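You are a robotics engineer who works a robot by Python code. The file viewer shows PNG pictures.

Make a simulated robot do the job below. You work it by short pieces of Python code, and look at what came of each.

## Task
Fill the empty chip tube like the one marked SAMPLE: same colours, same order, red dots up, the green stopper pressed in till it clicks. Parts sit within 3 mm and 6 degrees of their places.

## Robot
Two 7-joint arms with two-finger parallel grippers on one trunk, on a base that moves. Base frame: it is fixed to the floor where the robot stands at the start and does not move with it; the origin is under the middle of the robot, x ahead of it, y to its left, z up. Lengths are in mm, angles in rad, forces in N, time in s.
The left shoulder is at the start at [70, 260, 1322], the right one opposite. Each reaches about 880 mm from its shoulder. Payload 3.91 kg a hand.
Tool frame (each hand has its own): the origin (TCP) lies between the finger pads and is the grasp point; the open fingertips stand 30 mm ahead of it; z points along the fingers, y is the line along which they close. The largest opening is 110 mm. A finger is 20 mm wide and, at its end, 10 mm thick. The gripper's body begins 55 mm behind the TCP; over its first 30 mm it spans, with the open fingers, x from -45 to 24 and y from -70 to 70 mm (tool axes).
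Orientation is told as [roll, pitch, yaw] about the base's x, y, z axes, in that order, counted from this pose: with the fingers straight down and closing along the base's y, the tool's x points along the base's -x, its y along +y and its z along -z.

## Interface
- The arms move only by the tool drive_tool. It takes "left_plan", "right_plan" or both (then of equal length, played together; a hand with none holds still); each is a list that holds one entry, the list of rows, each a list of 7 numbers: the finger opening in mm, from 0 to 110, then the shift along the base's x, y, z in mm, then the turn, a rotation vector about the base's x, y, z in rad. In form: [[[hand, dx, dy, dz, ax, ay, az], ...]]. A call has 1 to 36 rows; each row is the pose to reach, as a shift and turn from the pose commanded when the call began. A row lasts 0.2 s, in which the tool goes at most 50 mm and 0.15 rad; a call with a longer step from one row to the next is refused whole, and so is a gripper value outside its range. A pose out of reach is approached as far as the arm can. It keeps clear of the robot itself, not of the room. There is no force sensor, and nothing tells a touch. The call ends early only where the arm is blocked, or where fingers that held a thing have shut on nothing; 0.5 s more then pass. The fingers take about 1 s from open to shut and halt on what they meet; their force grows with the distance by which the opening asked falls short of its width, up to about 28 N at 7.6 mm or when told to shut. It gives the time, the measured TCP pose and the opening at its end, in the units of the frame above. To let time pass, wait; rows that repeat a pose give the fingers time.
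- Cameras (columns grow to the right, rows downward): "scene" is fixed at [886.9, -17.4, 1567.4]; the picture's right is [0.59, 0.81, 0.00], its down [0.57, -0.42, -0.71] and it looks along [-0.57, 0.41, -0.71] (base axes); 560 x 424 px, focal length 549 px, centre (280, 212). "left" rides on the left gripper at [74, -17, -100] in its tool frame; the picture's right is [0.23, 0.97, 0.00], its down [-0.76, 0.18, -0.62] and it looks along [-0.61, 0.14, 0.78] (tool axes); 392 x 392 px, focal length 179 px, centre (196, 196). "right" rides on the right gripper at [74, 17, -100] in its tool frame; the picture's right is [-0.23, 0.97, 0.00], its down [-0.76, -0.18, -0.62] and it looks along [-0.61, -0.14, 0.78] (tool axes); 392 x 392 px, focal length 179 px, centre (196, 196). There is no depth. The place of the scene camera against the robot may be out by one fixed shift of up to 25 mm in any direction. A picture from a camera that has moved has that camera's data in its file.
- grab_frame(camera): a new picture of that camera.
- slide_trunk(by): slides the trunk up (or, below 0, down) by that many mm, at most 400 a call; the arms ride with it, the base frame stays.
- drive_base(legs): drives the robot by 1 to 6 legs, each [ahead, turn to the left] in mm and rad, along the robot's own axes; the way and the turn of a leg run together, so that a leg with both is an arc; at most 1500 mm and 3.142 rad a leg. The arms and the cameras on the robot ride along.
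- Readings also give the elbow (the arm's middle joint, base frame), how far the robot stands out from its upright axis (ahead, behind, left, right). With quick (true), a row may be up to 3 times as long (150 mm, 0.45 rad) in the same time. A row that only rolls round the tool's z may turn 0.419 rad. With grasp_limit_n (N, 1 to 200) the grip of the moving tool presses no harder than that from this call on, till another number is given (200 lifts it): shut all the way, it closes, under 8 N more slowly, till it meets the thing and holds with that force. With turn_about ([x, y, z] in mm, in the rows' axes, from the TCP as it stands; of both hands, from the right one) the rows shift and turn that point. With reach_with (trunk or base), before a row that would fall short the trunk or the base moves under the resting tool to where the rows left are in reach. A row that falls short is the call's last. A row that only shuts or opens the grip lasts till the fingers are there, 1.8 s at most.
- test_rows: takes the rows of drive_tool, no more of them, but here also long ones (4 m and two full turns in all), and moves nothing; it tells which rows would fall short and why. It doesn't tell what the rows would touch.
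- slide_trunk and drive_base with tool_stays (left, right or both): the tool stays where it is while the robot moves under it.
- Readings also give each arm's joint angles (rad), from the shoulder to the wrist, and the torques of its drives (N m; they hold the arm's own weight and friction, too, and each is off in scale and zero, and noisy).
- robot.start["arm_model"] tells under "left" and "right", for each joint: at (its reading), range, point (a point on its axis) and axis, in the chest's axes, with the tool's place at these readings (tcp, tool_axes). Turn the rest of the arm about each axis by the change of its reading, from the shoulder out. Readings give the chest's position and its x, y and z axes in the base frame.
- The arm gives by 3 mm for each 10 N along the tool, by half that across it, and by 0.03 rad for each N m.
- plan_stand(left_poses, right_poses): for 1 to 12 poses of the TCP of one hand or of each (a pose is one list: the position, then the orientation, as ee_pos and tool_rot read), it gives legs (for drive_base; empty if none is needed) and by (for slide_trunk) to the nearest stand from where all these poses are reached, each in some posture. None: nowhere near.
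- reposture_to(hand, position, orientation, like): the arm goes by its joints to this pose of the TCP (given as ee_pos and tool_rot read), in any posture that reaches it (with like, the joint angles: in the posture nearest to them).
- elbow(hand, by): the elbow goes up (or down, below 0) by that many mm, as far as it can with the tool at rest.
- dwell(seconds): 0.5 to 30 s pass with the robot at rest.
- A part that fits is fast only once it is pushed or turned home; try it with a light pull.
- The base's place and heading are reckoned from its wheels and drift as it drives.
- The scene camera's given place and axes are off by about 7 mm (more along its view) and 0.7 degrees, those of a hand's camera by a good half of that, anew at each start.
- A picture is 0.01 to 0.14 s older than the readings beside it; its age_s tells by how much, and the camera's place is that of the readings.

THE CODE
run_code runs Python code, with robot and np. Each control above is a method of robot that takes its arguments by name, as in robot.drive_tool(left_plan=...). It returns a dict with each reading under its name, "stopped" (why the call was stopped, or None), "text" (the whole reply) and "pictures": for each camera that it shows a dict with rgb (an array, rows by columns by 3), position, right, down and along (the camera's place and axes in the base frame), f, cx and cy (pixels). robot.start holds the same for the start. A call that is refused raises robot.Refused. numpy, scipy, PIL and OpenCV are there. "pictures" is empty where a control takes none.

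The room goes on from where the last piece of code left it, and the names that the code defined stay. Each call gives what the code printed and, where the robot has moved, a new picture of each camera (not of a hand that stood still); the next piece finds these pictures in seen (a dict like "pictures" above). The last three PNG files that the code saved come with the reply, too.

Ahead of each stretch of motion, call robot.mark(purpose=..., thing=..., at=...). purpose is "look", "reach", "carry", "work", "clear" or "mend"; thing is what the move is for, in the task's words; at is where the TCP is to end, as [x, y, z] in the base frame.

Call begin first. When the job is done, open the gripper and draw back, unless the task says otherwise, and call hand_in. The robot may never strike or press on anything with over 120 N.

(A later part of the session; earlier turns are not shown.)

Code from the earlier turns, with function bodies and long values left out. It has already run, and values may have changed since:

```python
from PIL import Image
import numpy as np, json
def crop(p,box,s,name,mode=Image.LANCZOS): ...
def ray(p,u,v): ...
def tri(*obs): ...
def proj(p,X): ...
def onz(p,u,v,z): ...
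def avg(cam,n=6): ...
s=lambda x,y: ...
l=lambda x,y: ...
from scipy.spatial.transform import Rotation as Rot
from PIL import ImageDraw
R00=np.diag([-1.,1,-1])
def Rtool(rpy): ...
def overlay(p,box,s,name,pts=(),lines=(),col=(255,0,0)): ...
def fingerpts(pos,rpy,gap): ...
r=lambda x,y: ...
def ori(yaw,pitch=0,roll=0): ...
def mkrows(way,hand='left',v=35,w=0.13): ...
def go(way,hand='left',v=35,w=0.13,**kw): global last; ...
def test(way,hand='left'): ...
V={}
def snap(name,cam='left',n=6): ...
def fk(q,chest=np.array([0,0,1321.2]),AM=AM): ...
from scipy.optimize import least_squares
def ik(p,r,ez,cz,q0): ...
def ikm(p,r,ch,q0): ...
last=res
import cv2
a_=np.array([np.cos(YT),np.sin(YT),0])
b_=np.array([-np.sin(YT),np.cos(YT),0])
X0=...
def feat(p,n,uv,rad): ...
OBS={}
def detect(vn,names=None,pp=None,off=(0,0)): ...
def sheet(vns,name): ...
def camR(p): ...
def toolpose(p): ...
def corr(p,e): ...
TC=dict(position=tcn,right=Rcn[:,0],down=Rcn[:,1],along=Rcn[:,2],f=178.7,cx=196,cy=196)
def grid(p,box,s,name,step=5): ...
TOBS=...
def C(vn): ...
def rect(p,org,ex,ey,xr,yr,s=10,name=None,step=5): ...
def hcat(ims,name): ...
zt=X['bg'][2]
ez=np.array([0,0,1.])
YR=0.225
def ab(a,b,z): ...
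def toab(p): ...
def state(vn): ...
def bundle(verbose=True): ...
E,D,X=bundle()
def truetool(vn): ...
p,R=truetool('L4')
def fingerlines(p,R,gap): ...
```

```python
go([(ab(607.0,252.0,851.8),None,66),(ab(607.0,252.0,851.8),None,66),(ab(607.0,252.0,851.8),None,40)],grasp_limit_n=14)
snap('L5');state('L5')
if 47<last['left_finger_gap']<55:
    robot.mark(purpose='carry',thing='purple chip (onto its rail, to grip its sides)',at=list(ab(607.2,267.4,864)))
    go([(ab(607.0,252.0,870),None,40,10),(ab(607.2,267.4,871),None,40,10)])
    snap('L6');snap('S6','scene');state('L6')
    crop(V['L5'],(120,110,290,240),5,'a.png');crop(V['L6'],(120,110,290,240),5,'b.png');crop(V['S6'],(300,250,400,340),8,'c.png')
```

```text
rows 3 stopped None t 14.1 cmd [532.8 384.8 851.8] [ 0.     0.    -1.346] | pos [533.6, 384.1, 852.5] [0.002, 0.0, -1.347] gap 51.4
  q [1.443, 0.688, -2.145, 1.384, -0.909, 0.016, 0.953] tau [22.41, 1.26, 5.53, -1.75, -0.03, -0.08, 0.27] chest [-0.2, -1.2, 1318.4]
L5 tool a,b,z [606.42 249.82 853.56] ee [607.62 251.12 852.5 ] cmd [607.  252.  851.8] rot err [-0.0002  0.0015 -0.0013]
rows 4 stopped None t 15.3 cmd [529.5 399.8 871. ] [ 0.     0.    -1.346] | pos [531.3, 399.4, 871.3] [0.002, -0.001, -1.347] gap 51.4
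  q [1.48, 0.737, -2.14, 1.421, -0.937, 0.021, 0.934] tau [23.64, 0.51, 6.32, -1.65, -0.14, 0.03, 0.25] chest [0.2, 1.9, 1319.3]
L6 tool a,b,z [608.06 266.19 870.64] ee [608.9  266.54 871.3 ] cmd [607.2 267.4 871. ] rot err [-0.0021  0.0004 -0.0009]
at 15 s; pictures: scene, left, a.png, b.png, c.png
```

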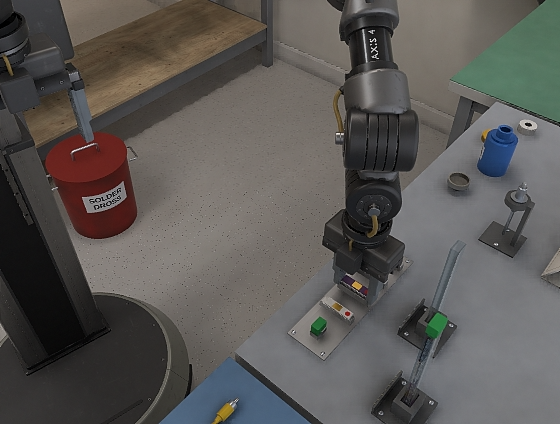

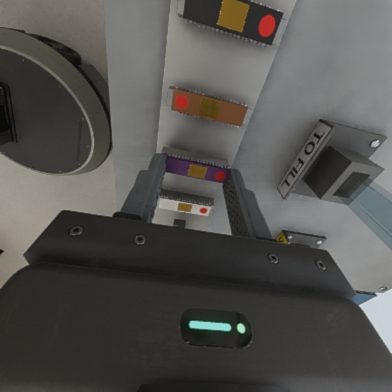

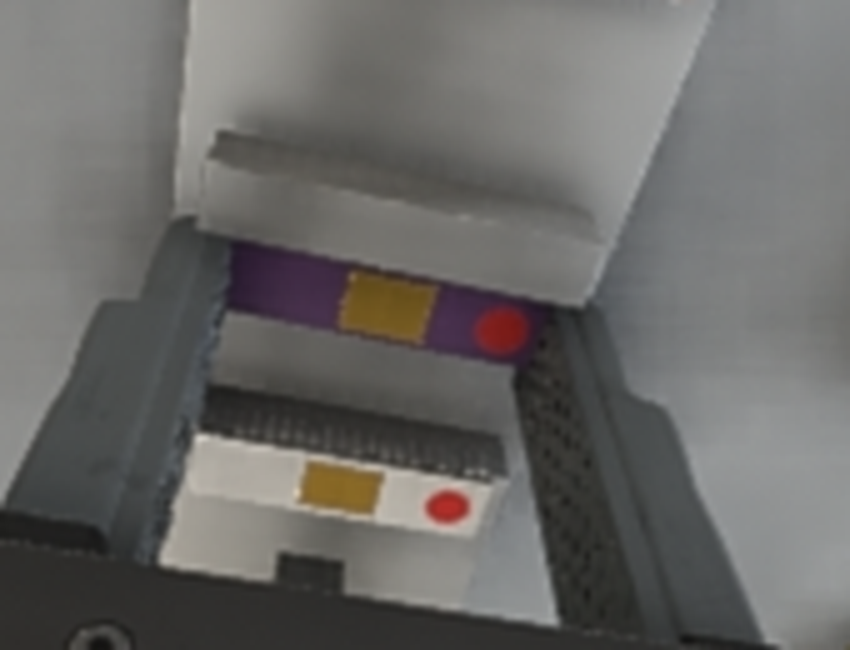

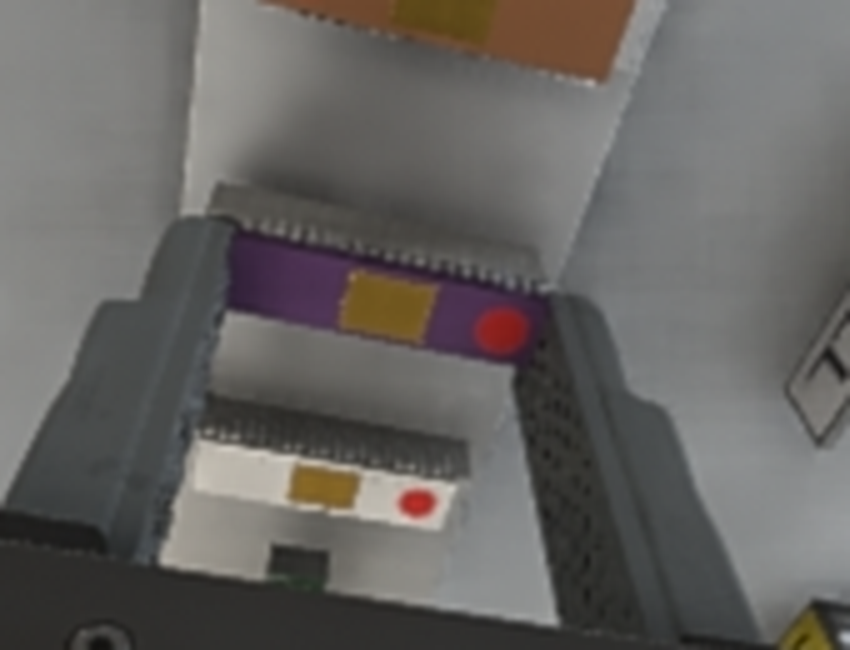

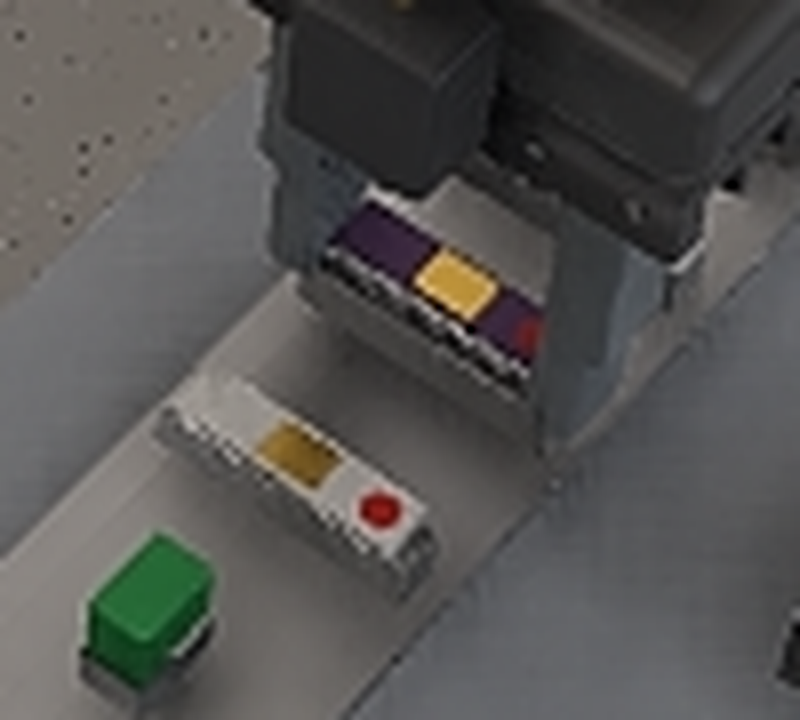

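```python
for n in X: X0[n]=tuple(X[n])
detect('L5',['bd','bg','wd','wg'],corr(V['L5'],E['left']))
detect('L6',['bd','bg','wd','wg','kd'],corr(V['L6'],E['left']))
E,D,X=bundle(False)
print({n:toab(X[n]) for n in ('wg','bg','kg')})
for vn in ('L5','L6'): print(vn,toab(truetool(vn)[0]),OBS[vn].keys())
def find(vn,n,Xg,k=11):
    p=C(vn);z=(Xg-p['position'])@p['along'];return feat(p,n,proj(p,Xg),max(4,k*p['f']/z))
g=ab(608,269.5,847)
x,e=tri((C('L6'),*find('L6','pg',g)),(C('S6'),*find('S6','pg',g)));print(toab(x),e)
print(toab(onz(C('L6'),*find('L6','pd',g+19.5*a_),x[2])))
print('before',toab(onz(C('L5'),*find('L5','pg',X['pg']),X['pg'][2])))
```

```text
{'wg': array([606.23, 222.28, 837.93]), 'bg': array([607.16, 316.21, 837.85]), 'kg': array([607.61, 363.07, 837.99])}
L5 [607.28 250.58 853.22] dict_keys(['bd', 'bg', 'wd', 'wg'])
L6 [608.43 266.75 870.78] dict_keys(['bd', 'bg', 'wd', 'wg', 'kd'])
[608.7  270.49 846.2 ] [0.1, 0.1]
[627.96 270.26 846.2 ]
before [607.51 254.13 828.5 ]
at 15 s; pictures: none, as the robot has not moved
```

```python
P1=ab(605.9,266.3,864.2)
go([(ab(605.9,266.3,869),None,40),(P1,None,40,5),(P1,None,40),(P1,None,60)])
snap('L7');state('L7')
robot.mark(purpose='reach',thing='purple chip',at=list(ab(622,269.3,856.5)))
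go([(ab(607,267,880),ori(YR-np.pi/2+0.04),60,10),(ab(621.5,269.6,880),ori(YR),36)],w=0.2)
snap('L8');snap('S8','scene');state('L8')
crop(V['L7'],(120,110,290,240),5,'a.png');crop(V['L8'],(100,80,290,240),5,'b.png');crop(V['S8'],(300,250,400,340),8,'c.png')
```

```text
rows 4 stopped None t 16.3 cmd [528.4 398.5 864.2] [ 0.     0.    -1.346] | pos [529.5, 398.0, 865.1] [0.0, 0.0, -1.347] gap 59.7
  q [1.468, 0.73, -2.138, 1.41, -0.934, 0.021, 0.934] tau [19.68, 0.89, 5.14, -1.16, -0.09, 0.27, 0.19] chest [-0.3, -0.6, 1319.1]
L7 tool a,b,z [606.58 264.97 867.9 ] ee [606.82 265.59 865.1 ] cmd [605.9 266.3 864.2] rot err [ 0.0003  0.0026 -0.0001]
rows 10 stopped None t 18.8 cmd [542.9 405.3 880. ] [0.    0.    0.225] | pos [543.6, 406.7, 880.5] [0.0, 0.001, 0.231] gap 36.5
  q [1.335, 0.763, -1.812, 1.309, -1.136, -0.061, 2.356] tau [23.29, 2.31, 6.97, -1.11, -0.06, 0.19, 0.15] chest [0.0, 0.9, 1321.9]
L8 tool a,b,z [623.2  270.43 879.46] ee [622.55 270.82 880.5 ] cmd [621.5 269.6 880. ] rot err [-0.002  -0.0004  0.006 ]
at 19 s; pictures: scene, left, a.png, b.png, c.png
```

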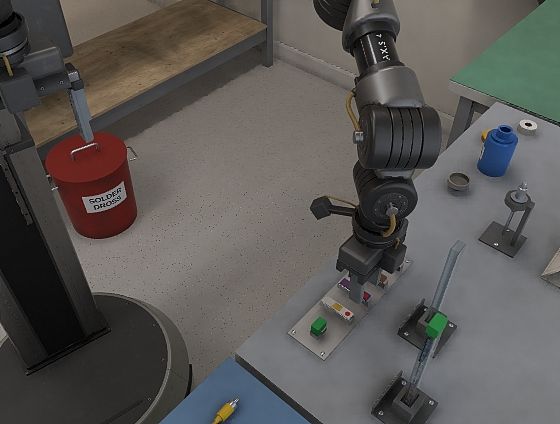

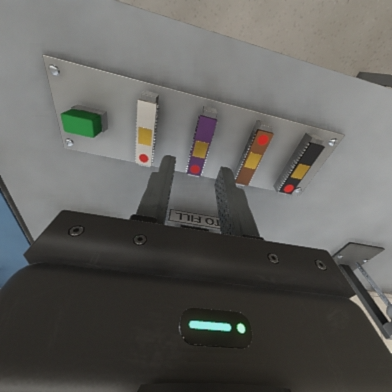

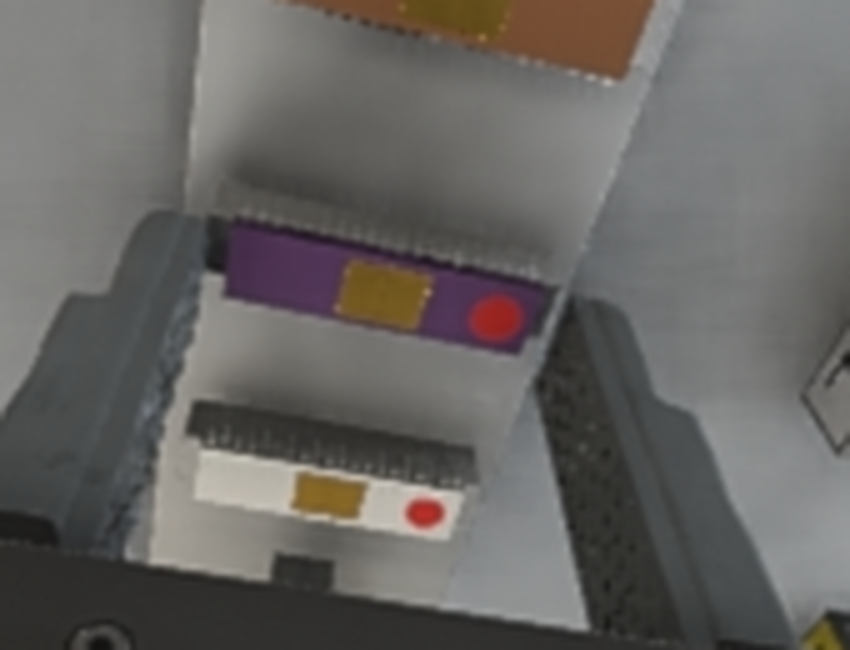

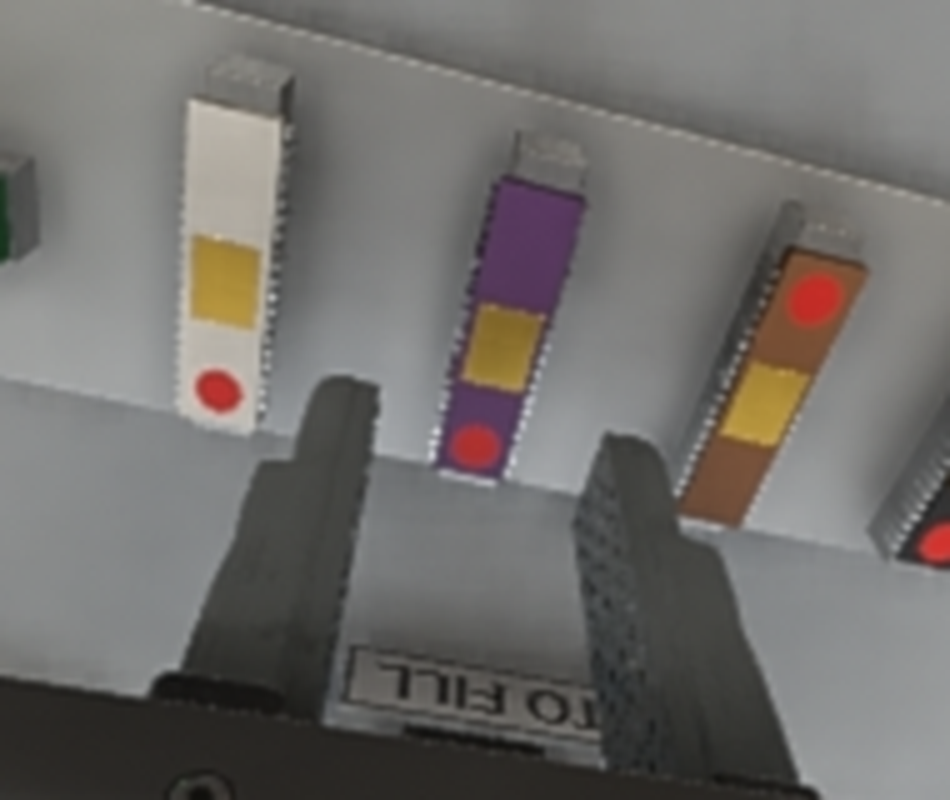

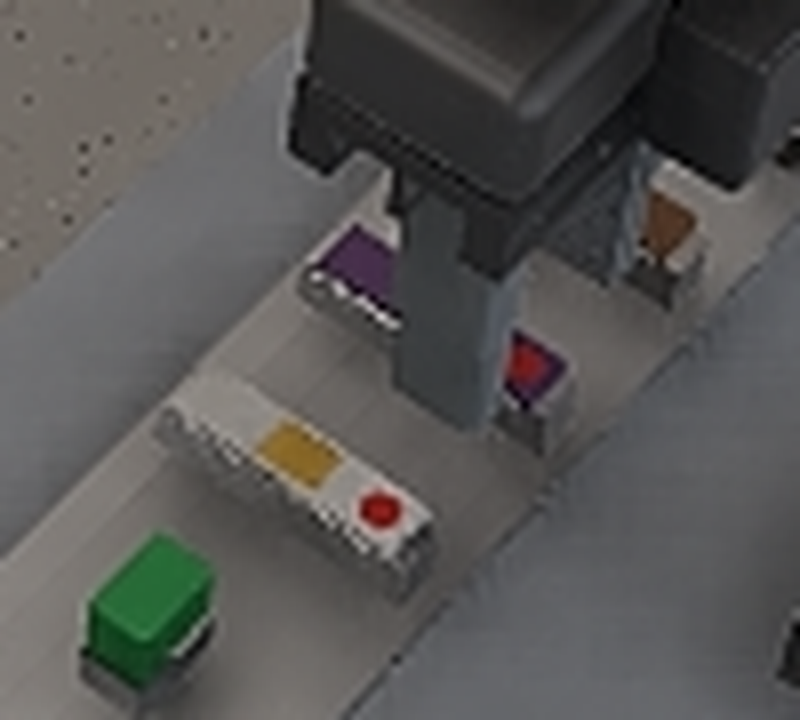

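```python
for n in X: X0[n]=tuple(X[n])
X0['qd']=tuple(ab(626.5,269.3,838));X0['qg']=tuple(ab(607,269.3,838))
detect('L7',['bd','bg','wd','wg','kd','qd','qg'],corr(V['L7'],E['left']))
detect('L8',['bd','bg','wd','wg','kd','kg','qd','qg','t1','t2','t3','t4'],corr(V['L8'],E['left']))
detect('L6',['bd','bg','wd','wg','kd','e4','s4'],corr(V['L6'],E['left']))
for v in OBS:
    for n in ('e2','e3'): OBS[v].pop(n,None)
E,D,X=bundle()
print(toab(truetool('L8')[0]))
hcat([rect(C(v),(0,0,855),a_,b_,(700,770),(250,330),7) for v in ('L3','L6','S0')],'a.png')
grid(V['S0'],(440,230,476,270),24,'b.png');grid(V['L2'],(180,180,216,212),24,'c.png')
```

```text
L0 rms 0.22 worst t3 0.63 [-0.05   0.12   0.206 -0.001  0.     0.   ]
L1 rms 0.12 worst t2 0.41 [-0.002  0.011  0.246 -0.     0.    -0.   ]
L2 rms 0.07 worst t1 0.17 [-0.019 -0.514 -0.147  0.002  0.001 -0.   ]
L3 rms 0.17 worst t1 0.63 [-1.045  0.468 -0.719 -0.001 -0.001  0.   ]
S0 rms 0.27 worst t2 1.09 
L4 rms 0.03 worst wg 0.06 [-0.21   0.392  0.029 -0.001  0.001 -0.001]
L5 rms 0.03 worst bd 0.06 [ 0.776 -0.556 -0.361  0.001  0.001  0.   ]
L6 rms 0.06 worst bg 0.15 [ 0.32  -0.13  -0.701  0.001  0.     0.001]
L7 rms 0.04 worst kd 0.07 [ 0.656 -0.6    1.415  0.001  0.     0.001]
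L8 rms 0.21 worst t2 0.83 [-0.663 -0.255 -0.93   0.001 -0.001 -0.   ]
  tool [ 10. -44.  30.] [ 1.17 -0.06]
  tool [-10. -44.  30.] [0.38 0.37]
  tool [10. 44. 30.] [-0.77 -0.02]
  tool [-10.  44.  30.] [-0.82  0.64]
  tool [ 23.6 -45.4 -63.1] [-0.06  0.04]
  tool [ 23.6 -25.  -63.1] [ 0.08 -0.02]
  tool [ 23.6  25.  -63.1] [ 0.1  -0.09]
  tool [ 23.6  45.4 -63.1] [-0.08  0.06]
{'left': array([ 0.511 , -0.1067, -2.4792,  0.0048, -0.0055,  0.0032]), 'scene': array([ 5.4648, 10.8215, 21.878 , -0.0012,  0.0046, -0.0002]), 'right': array([-0., -0., -0., -0.,  0.,  0.])} [ 23.6 -63.1  25.   45.4]
kd [626.55 363.52 839.26]
bd [587.3  316.93 839.48]
wd [625.42 223.12 839.38]
pd [625.58 254.29 829.74]
kg [607.17 363.69 839.06]
bg [606.77 316.91 839.06]
wg [605.95 223.22 839.21]
pg [606.13 254.79 829.8 ]
t1 [577.   152.74 823.47]
t2 [634.   152.42 823.08]
t3 [580.07 385.96 824.28]
t4 [635.74 385.7  824.04]
e1 [710.27 260.45 825.55]
e4 [753.73 317.65 825.27]
s4 [792.26 188.04 825.32]
qd [625.99 269.19 839.56]
qg [606.75 269.43 839.52]
[622.5  269.44 879.93]
at 19 s; pictures: a.png, b.png, c.png
```

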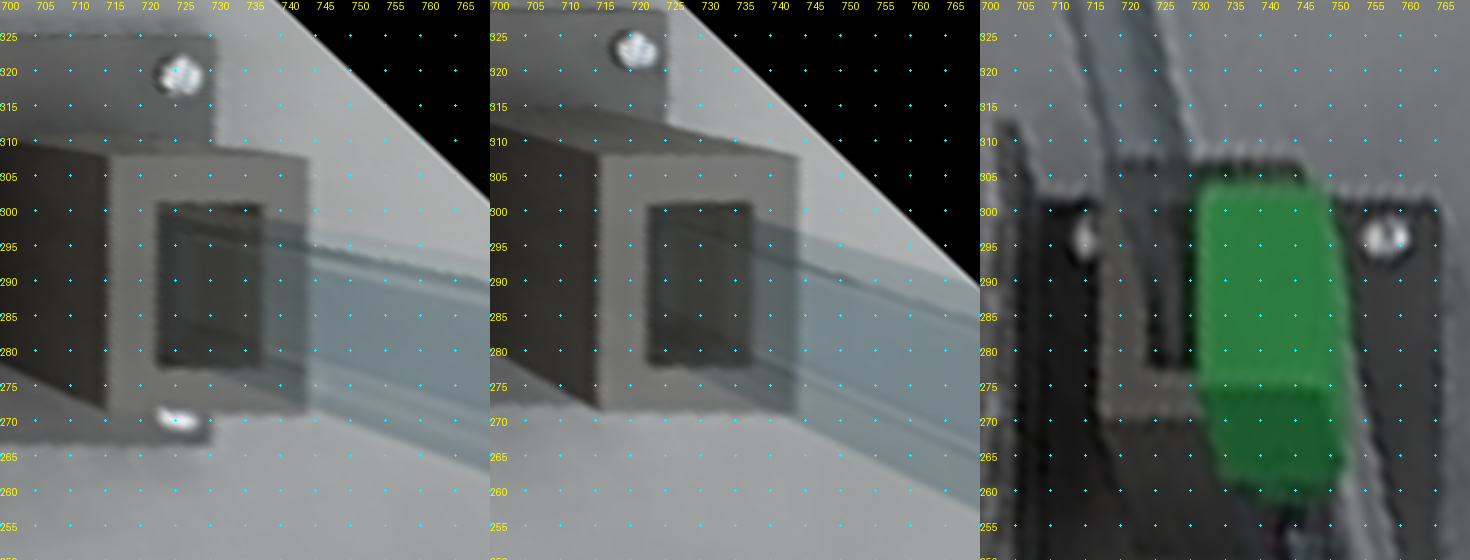

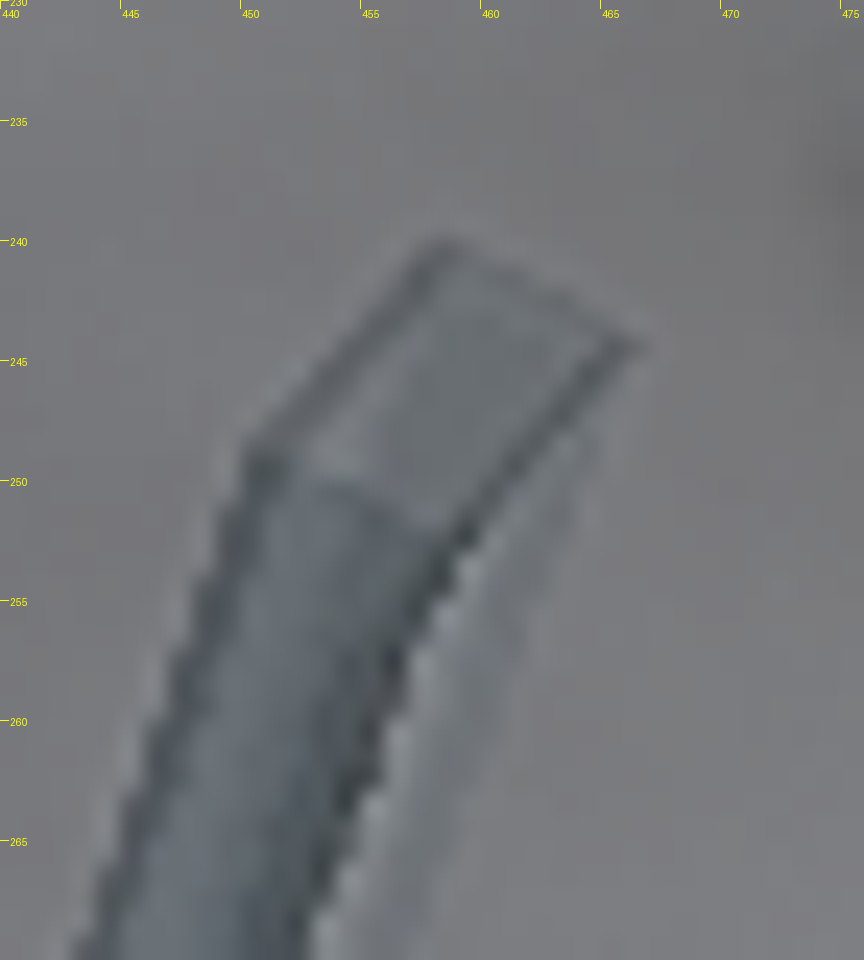

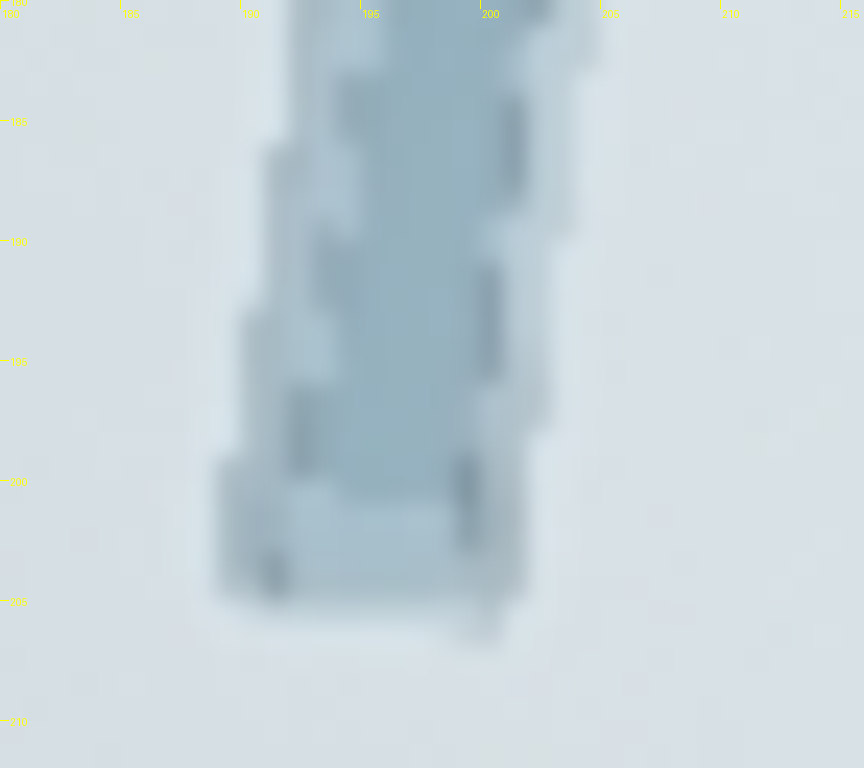

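```python
T,e=tri((C('S0'),458.45,246.35),(C('L2'),195.3,204.6));print(T,toab(T),e)
for uv in ((458.3,239.6),(466.9,244.3),(450.0,248.4),(458.6,253.1)): print(toab(onz(C('S0'),*uv,T[2])))
G=ab(622.0,269.6,856.5)
go([(ab(622,269.6,866),None,30),(G,None,30,10),(G,None,30),(G,None,0)],grasp_limit_n=14)
snap('L9');snap('S9','scene');state('L9')
crop(V['L9'],(140,100,260,230),7,'a.png');crop(V['S9'],(300,250,400,340),8,'c.png')
```

```text
[ 644.3  450.6 1014.8] [ 730.64  290.39 1014.8 ] [1.1, 1.1]
[ 725.3   302.13 1014.8 ]
[ 737.6  302.  1014.8]
[ 724.43  281.48 1014.8 ]
[ 736.55  281.49 1014.8 ]
rows 4 stopped None t 20.7 cmd [543.3 405.4 856.5] [0.    0.    0.225] | pos [543.5, 405.8, 856.3] [-0.003, 0.002, 0.226] gap 15.1
  q [1.321, 0.737, -1.868, 1.267, -1.075, -0.038, 2.34] tau [23.52, 2.46, 6.44, -1.41, -0.11, 0.13, 0.2] chest [0.1, 1.0, 1318.3]
L9 tool a,b,z [623.43 269.3  856.37] ee [622.24 269.96 856.3 ] cmd [622.  269.6 856.5] rot err [-0.0035  0.0017 -0.0027]
at 21 s; pictures: scene, left, a.png, c.png
```

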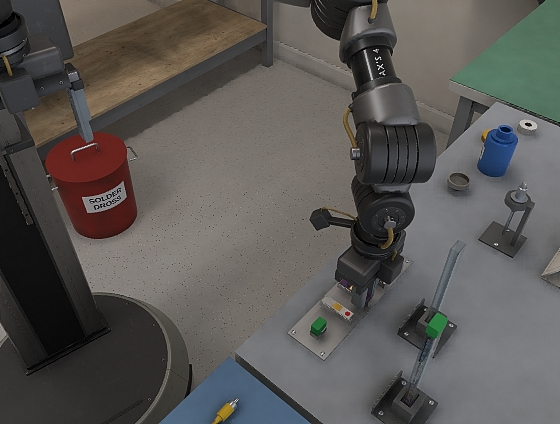

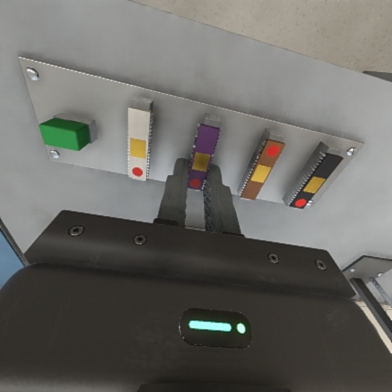

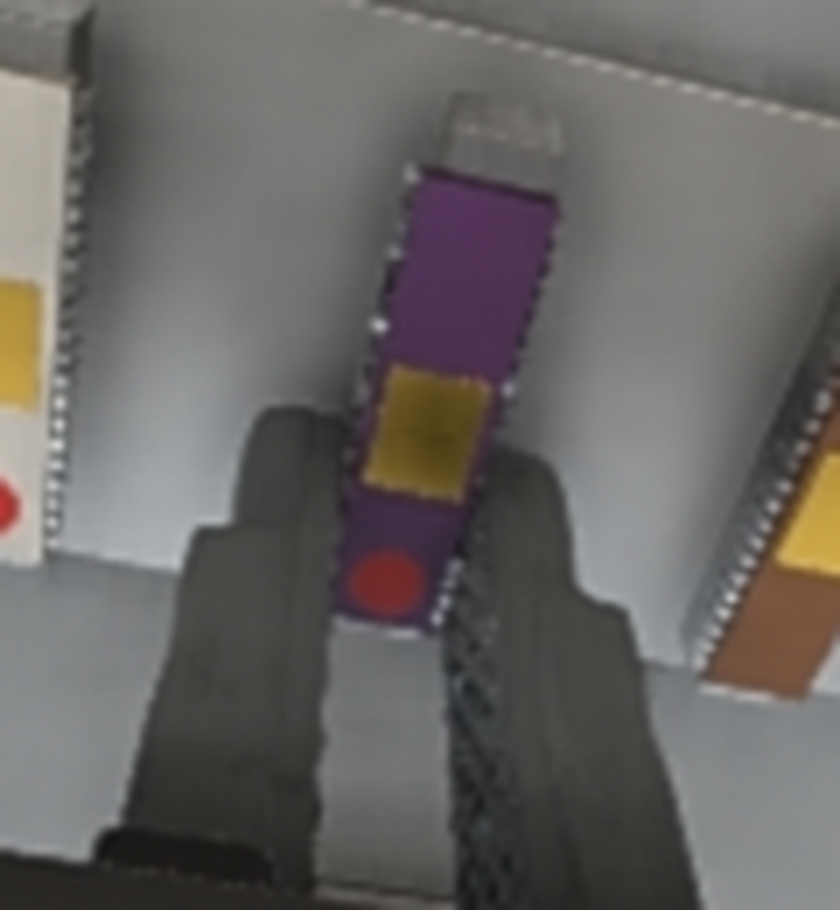

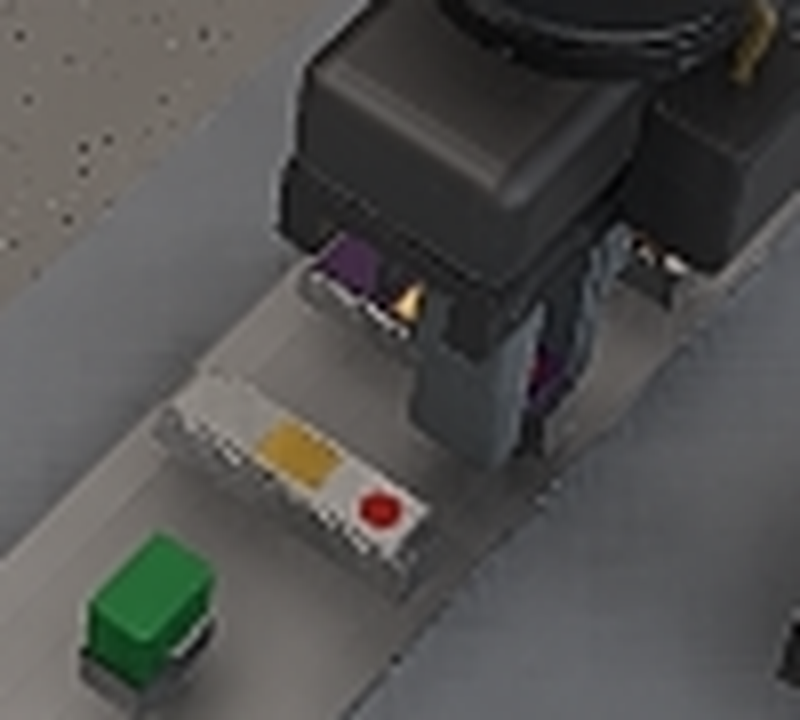

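```python
robot.mark(purpose='carry',thing='purple chip',at=list(ab(709.4,290.5,1033)))
go([(ab(622,269.6,878),None,0,12),(ab(632,275,1000),ori(YR,-0.5),0),(ab(680,286,1088),ori(YR,-1.1),0)])
snap('L10');snap('S10','scene');state('L10')
crop(V['L10'],(150,40,280,200),6,'a.png');crop(V['S10'],(390,160,490,270),8,'c.png')
```

```text
rows 11 stopped None t 24.1 cmd [ 596.   434.7 1088. ] [ 0.    -1.1    0.225] | pos [597.1, 434.1, 1087.2] [-0.005, -1.102, 0.231] gap 15.0
  q [1.388, 1.204, -1.763, 2.053, -0.248, -1.021, 1.932] tau [16.46, 2.38, 8.43, 0.35, 1.45, -0.26, 0.18] chest [0.4, 0.7, 1320.6]
L10 tool a,b,z [ 680.44  284.72 1089.21] ee [ 680.91  285.18 1087.2 ] cmd [ 680.  286. 1088.] rot err [-0.0001 -0.0027  0.0003]
at 24 s; pictures: scene, left, a.png, c.png
```

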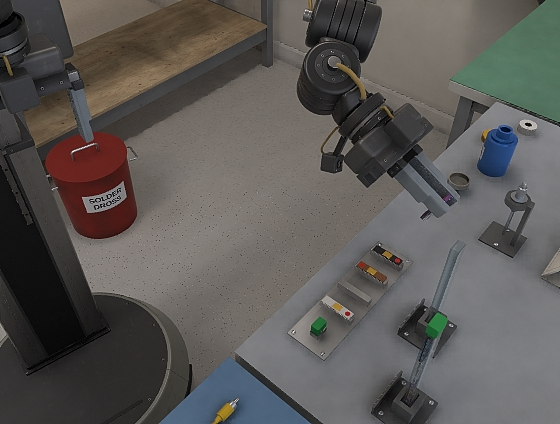

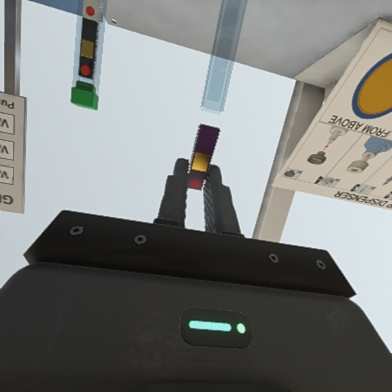

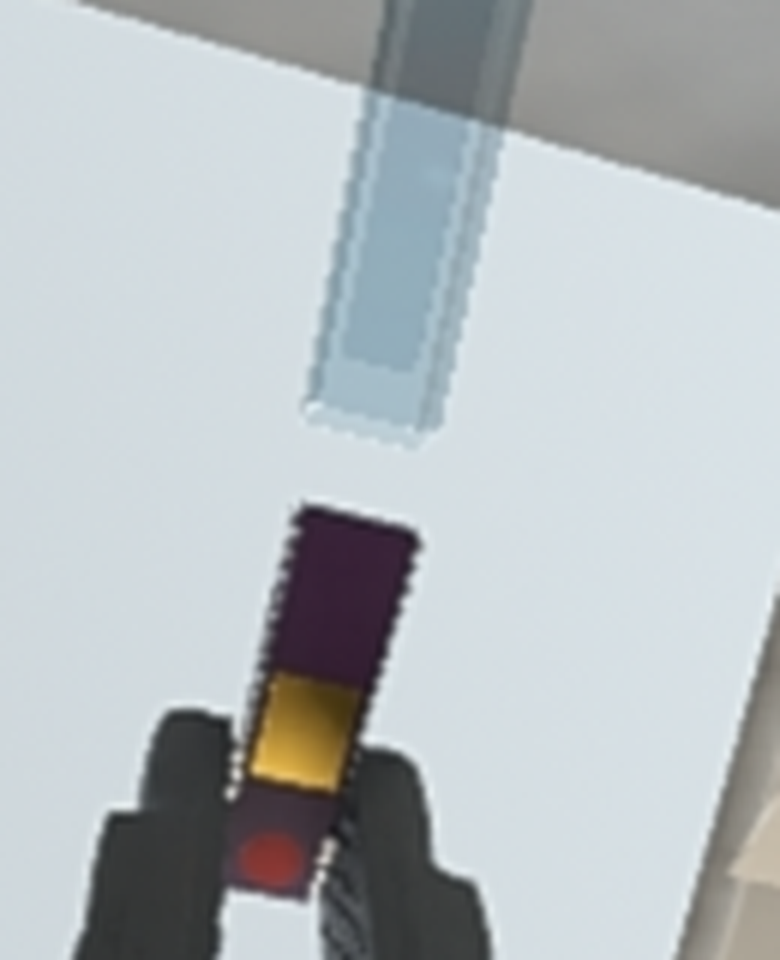

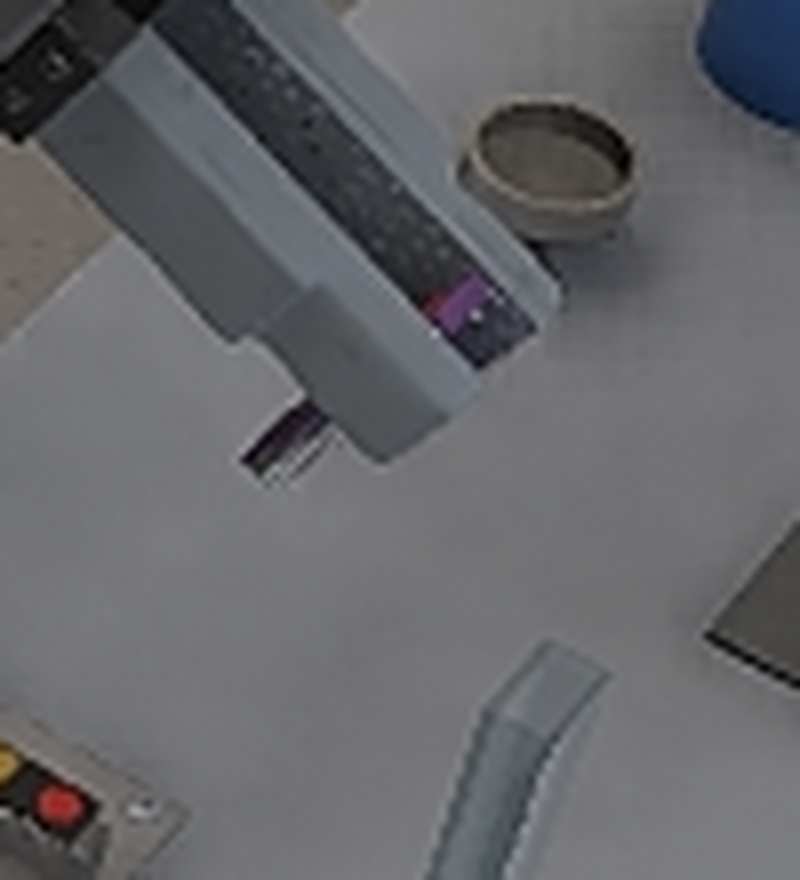

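```python
for n in X: X0[n]=tuple(X[n])
detect('L9',['bd','bg','wd','wg','kd','kg'],corr(V['L9'],E['left']))
E,D,X=bundle(False)
p,R=truetool('L9')
def intool(vn,n,zt,guess):
    pc=corr(TC,E['left']);pc['rgb']=V[vn]['rgb'];z=(guess-pc['position'])@pc['along']
    uv=feat(pc,n,proj(pc,guess),11*pc['f']/z);o,d=ray(pc,*uv);return (o+d*(zt-o[2])/d[2]).round(2)
cg=R.T@(X['qg']-p);cd=R.T@(X['qd']-p);print(cg,cd)
for vn in('L9','L10'): print(intool(vn,'qg',cg[2],cg),intool(vn,'qd',cg[2],cd))
RH=ori(YR,-np.pi/2)
go([(ab(700,289.5,1078),ori(YR,-1.45),0),(ab(709.4,290.7,1064),RH,0,12)])
snap('L11');snap('S11','scene');state('L11')
crop(V['L11'],(160,70,260,200),7,'a.png');crop(V['S11'],(430,200,490,270),14,'c.png')
```

```text
[16.26388307  0.35225451 17.30579372] [-2.98533471  0.29087045 17.22709858]
[16.33 -0.16 17.31] [-3.07  0.1  17.31]
[14.37 -0.71 17.31] [-3.37  0.11 17.31]
rows 5 stopped None t 25.6 cmd [ 623.6  446.  1064. ] [ 0.225 -1.571  0.   ] | pos [624.3, 445.7, 1062.5] [0.0, -1.563, 0.223] gap 15.0
  q [1.037, 1.0, -1.923, 1.751, 1.196, -0.777, 0.99] tau [18.46, 6.24, 7.34, 0.45, 1.47, 0.53, 0.26] chest [0.6, 0.8, 1320.7]
L11 tool a,b,z [ 709.45  290.54 1065.03] ee [ 710.05  290.22 1062.5 ] cmd [ 709.4  290.7 1064. ] rot err [-0.0012  0.0056 -0.0022]
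at 26 s; pictures: scene, left, a.png, c.png
```

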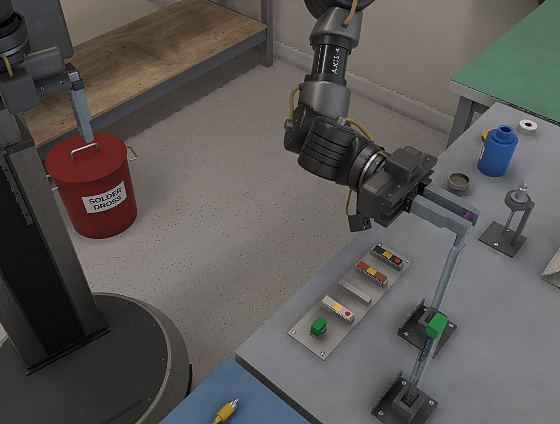

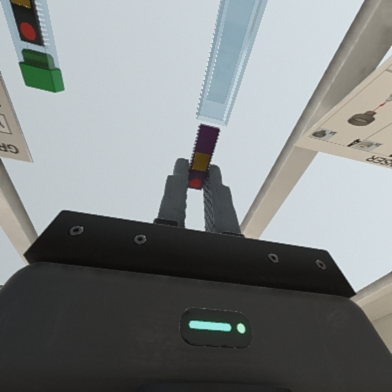

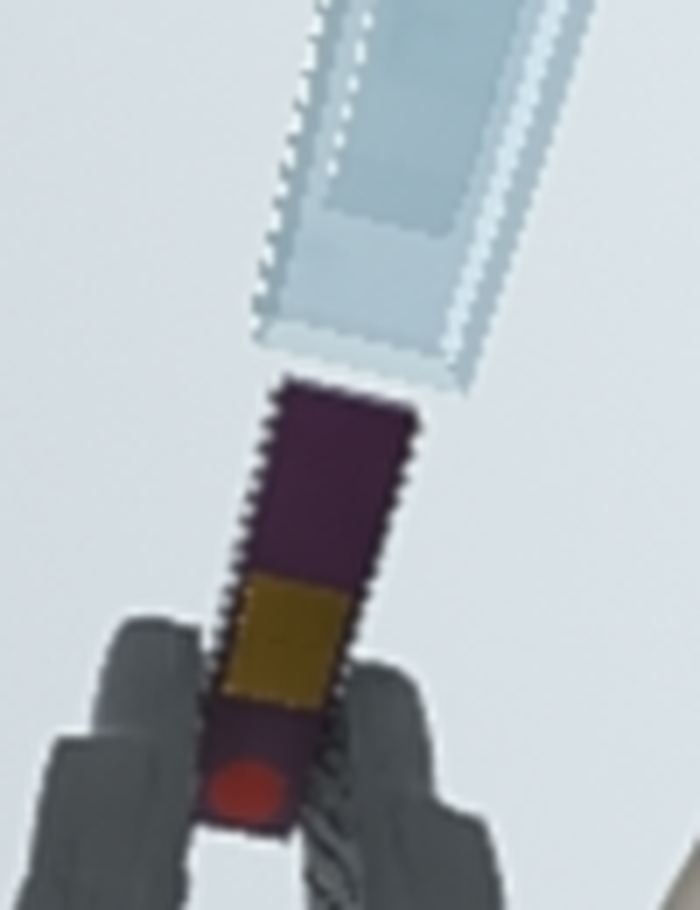

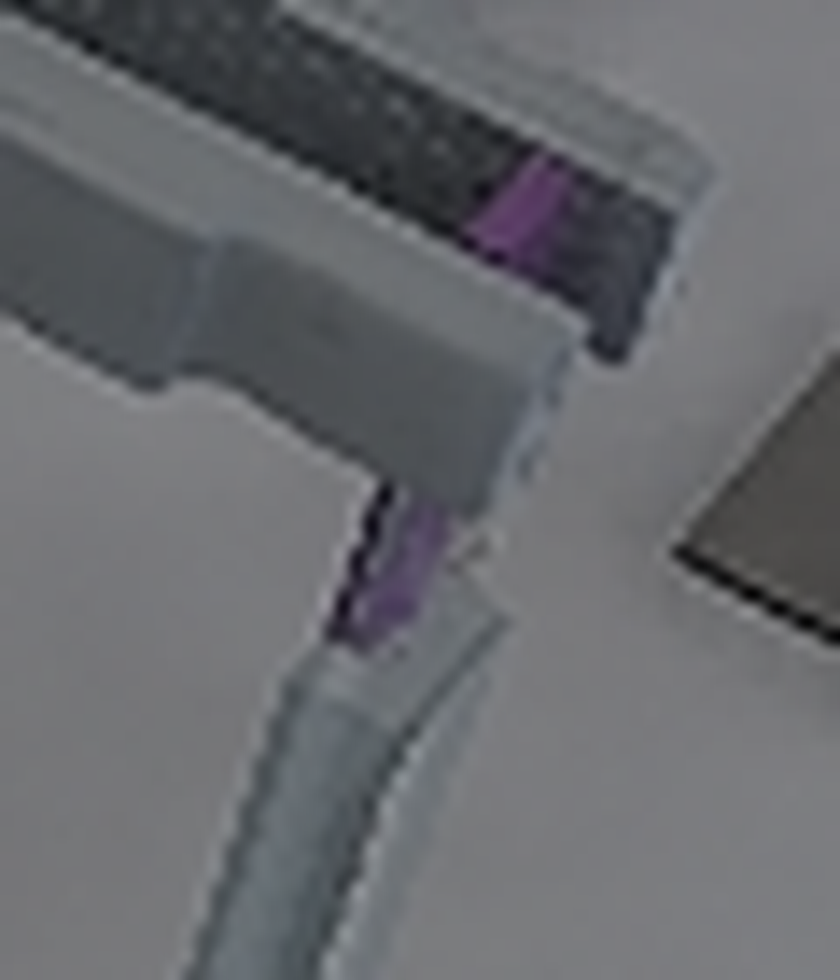

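```python
cl,cs=C('L11'),C('S11')
for n,u,v in (('chip -b',(200.7,123.6),(453.4,245.6)),('tube -b',(196.1,119.0),(450.0,248.4)),('tube +b',(227.0,126.6),(458.3,239.6)),('chip top +b',(160+288/7,70+838/7),(430+540/14,200+152/14))):
    x,e=tri((cl,*u),(cs,*v));print(n,toab(x),e)
hcat([rect(cl,725*a_,b_,ez,(272,310),(990,1080),11),rect(cs,282*b_,a_,ez,(712,750),(990,1080),11),rect(C('L10'),725*a_,b_,ez,(272,310),(940,1030),11)],'a.png')
hcat([rect(C('S0'),282*b_,a_,ez,(712,750),(850,1030),6,step=10),rect(C('L2'),725*a_,b_,ez,(272,310),(850,1030),6,step=10),rect(C('L11'),763*a_,b_,ez,(135,185),(950,1050),10,step=10)],'b.png')
```

```text
chip -b [ 726.93  283.35 1021.6 ] [0.5, 0.5]
tube -b [ 725.08  279.47 1018.8 ] [0.9, 0.9]
tube +b [ 725.79  299.86 1018.9 ] [1.0, 1.0]
chip top +b [ 726.97  296.6  1073.3 ] [0.0, 0.0]
at 26 s; pictures: a.png, b.png
```

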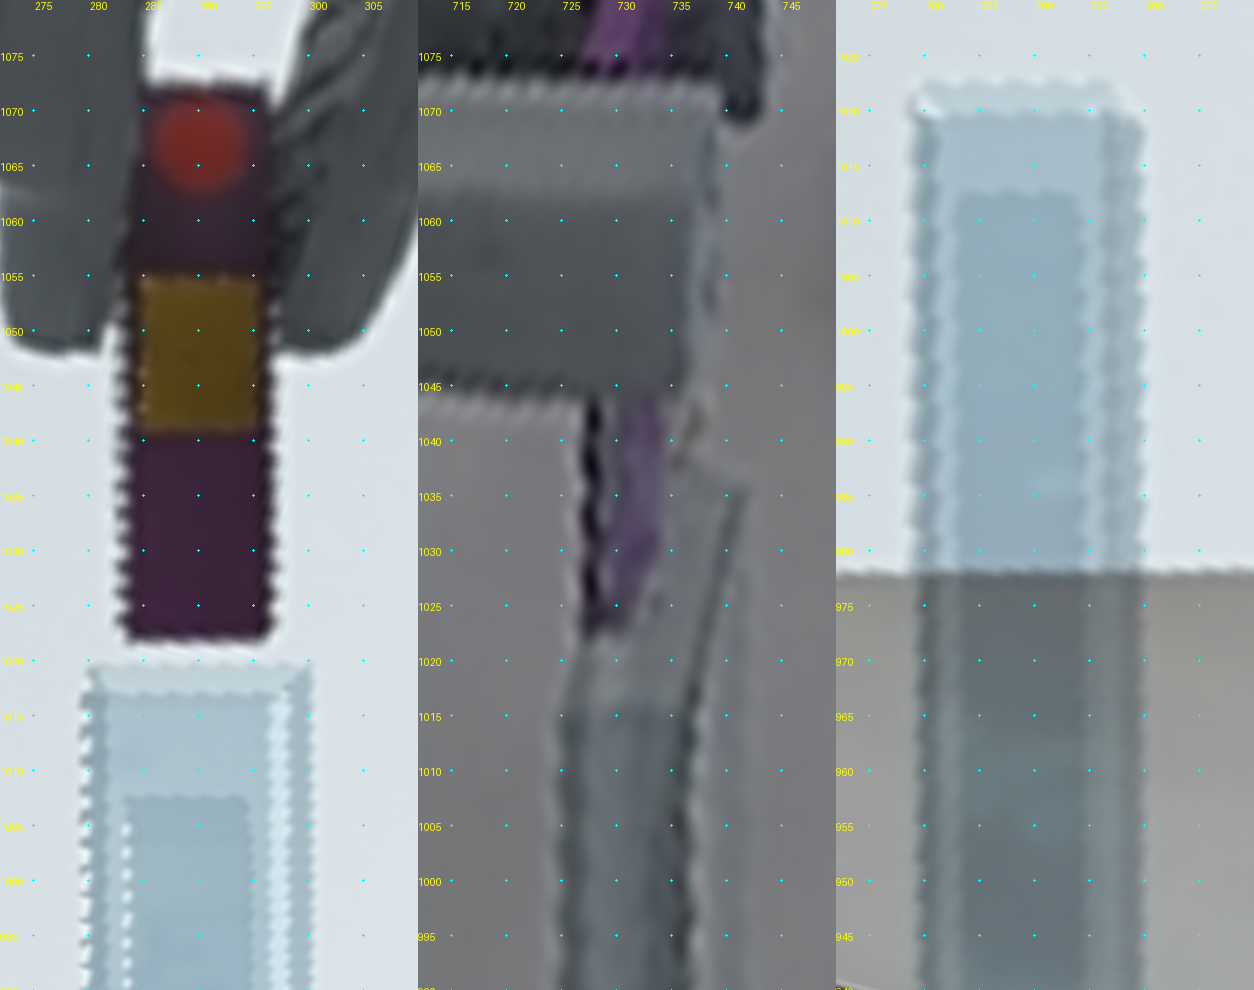

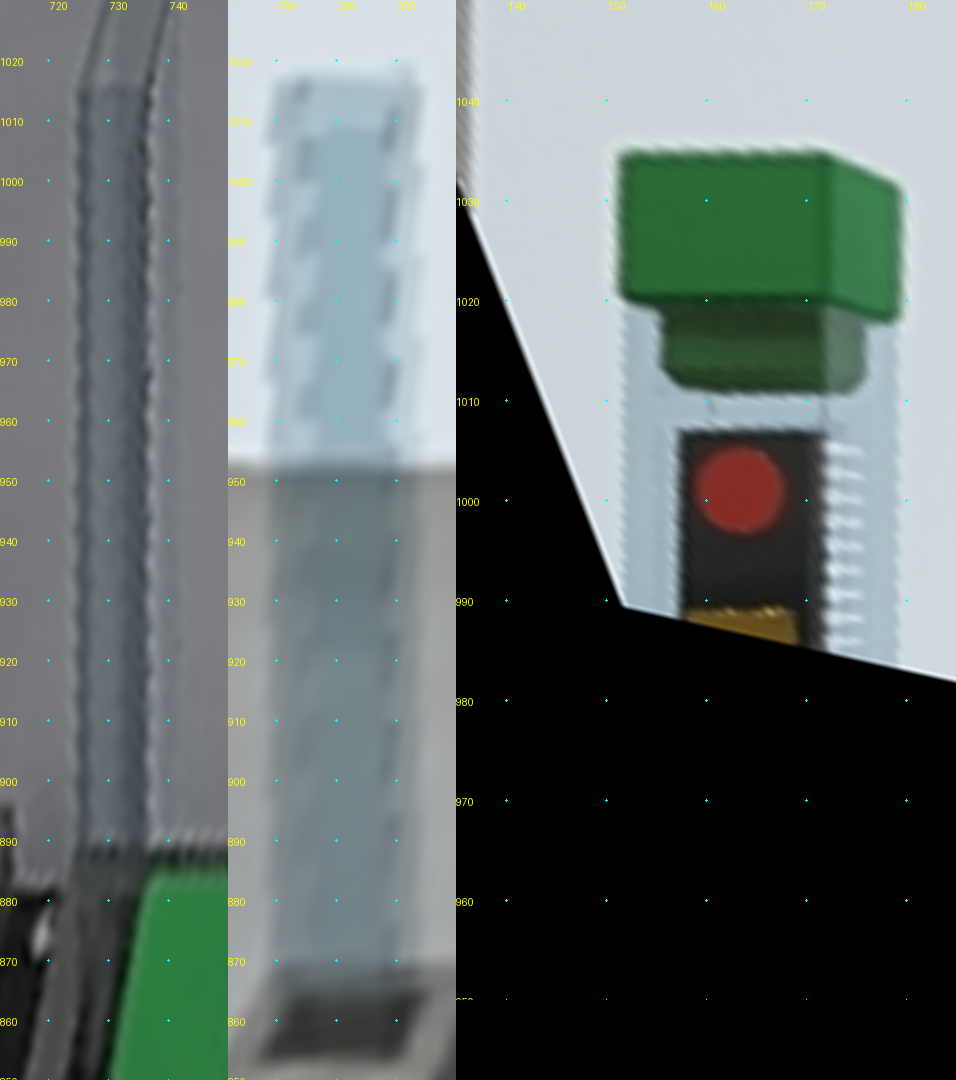

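```python
go([(ab(709.9,290.4,1063),RH,0),(ab(709.9,290.4,1055),RH,0,4)])
snap('L12');snap('S12','scene');state('L12')
def two(l,s_,name='a.png',zr=(985,1075)):
    hcat([rect(C(l),725*a_,b_,ez,(270,310),zr,11),rect(C(s_),282*b_,a_,ez,(712,750),zr,11)],name)
two('L12','S12')
```

```text
rows 3 stopped None t 26.6 cmd [ 624.1  445.8 1055. ] [ 0.225 -1.571  0.   ] | pos [625.1, 446.0, 1056.1] [-0.024, -1.564, 0.249] gap 15.0
  q [1.021, 0.99, -1.922, 1.728, 1.197, -0.768, 1.0] tau [17.73, 6.49, 7.13, 0.56, 1.5, 0.64, 0.25] chest [0.4, 0.7, 1320.6]
L12 tool a,b,z [ 709.96  290.82 1054.44] ee [ 710.9   290.33 1056.1 ] cmd [ 709.9  290.4 1055. ] rot err [-0.0011  0.0065 -0.0013]
at 27 s; pictures: scene, left, a.png
```

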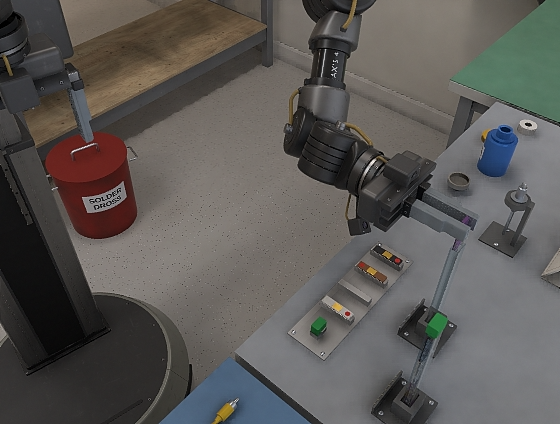

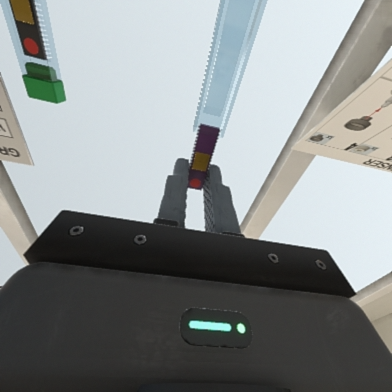

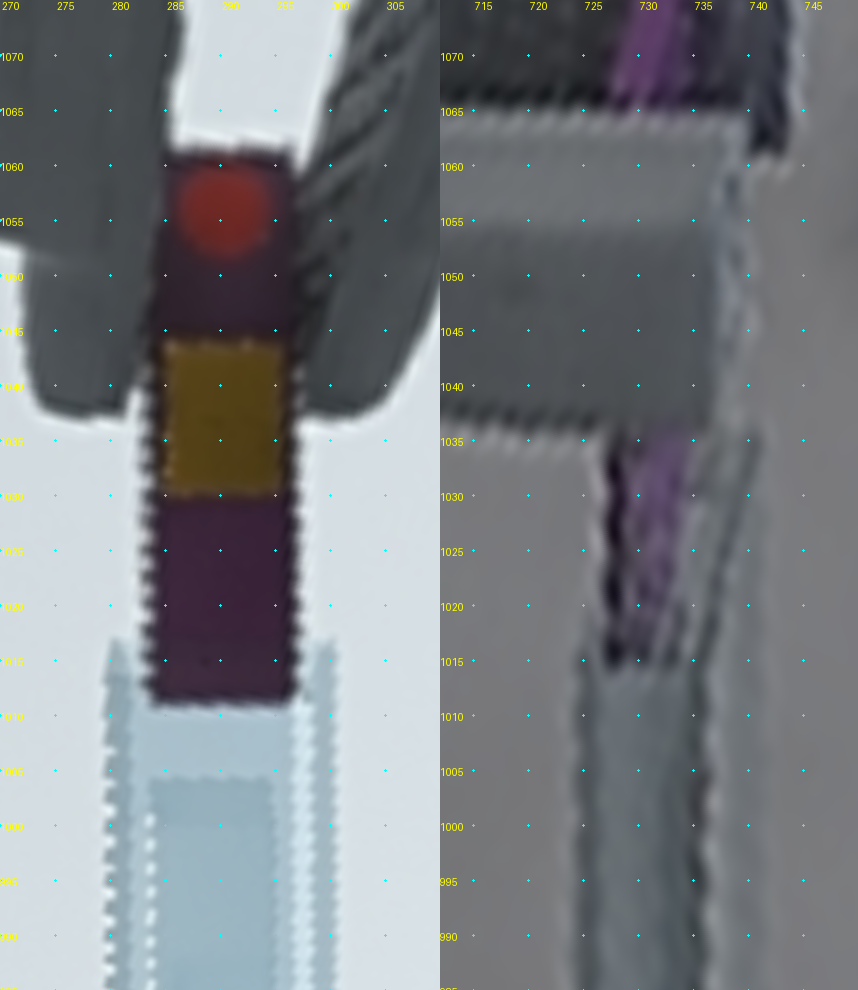

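```python
go([(ab(709.6,290.3,1036),RH,0,5)])
snap('L13');snap('S13','scene');state('L13')
two('L13','S13',zr=(975,1065))
```

```text
rows 4 stopped None t 27.8 cmd [ 623.8  445.7 1036. ] [ 0.225 -1.571  0.   ] | pos [624.4, 444.6, 1035.7] [-1.184, -1.57, 1.409] gap 15.0
  q [0.979, 0.958, -1.916, 1.669, 1.22, -0.742, 1.018] tau [18.34, 7.07, 6.92, 0.79, 1.5, 0.5, 0.19] chest [0.5, 0.8, 1320.6]
L13 tool a,b,z [ 708.96  289.81 1037.11] ee [ 709.9   289.12 1035.7 ] cmd [ 709.6  290.3 1036. ] rot err [-0.0003 -0.0013  0.0003]
at 28 s; pictures: scene, left, a.png
```

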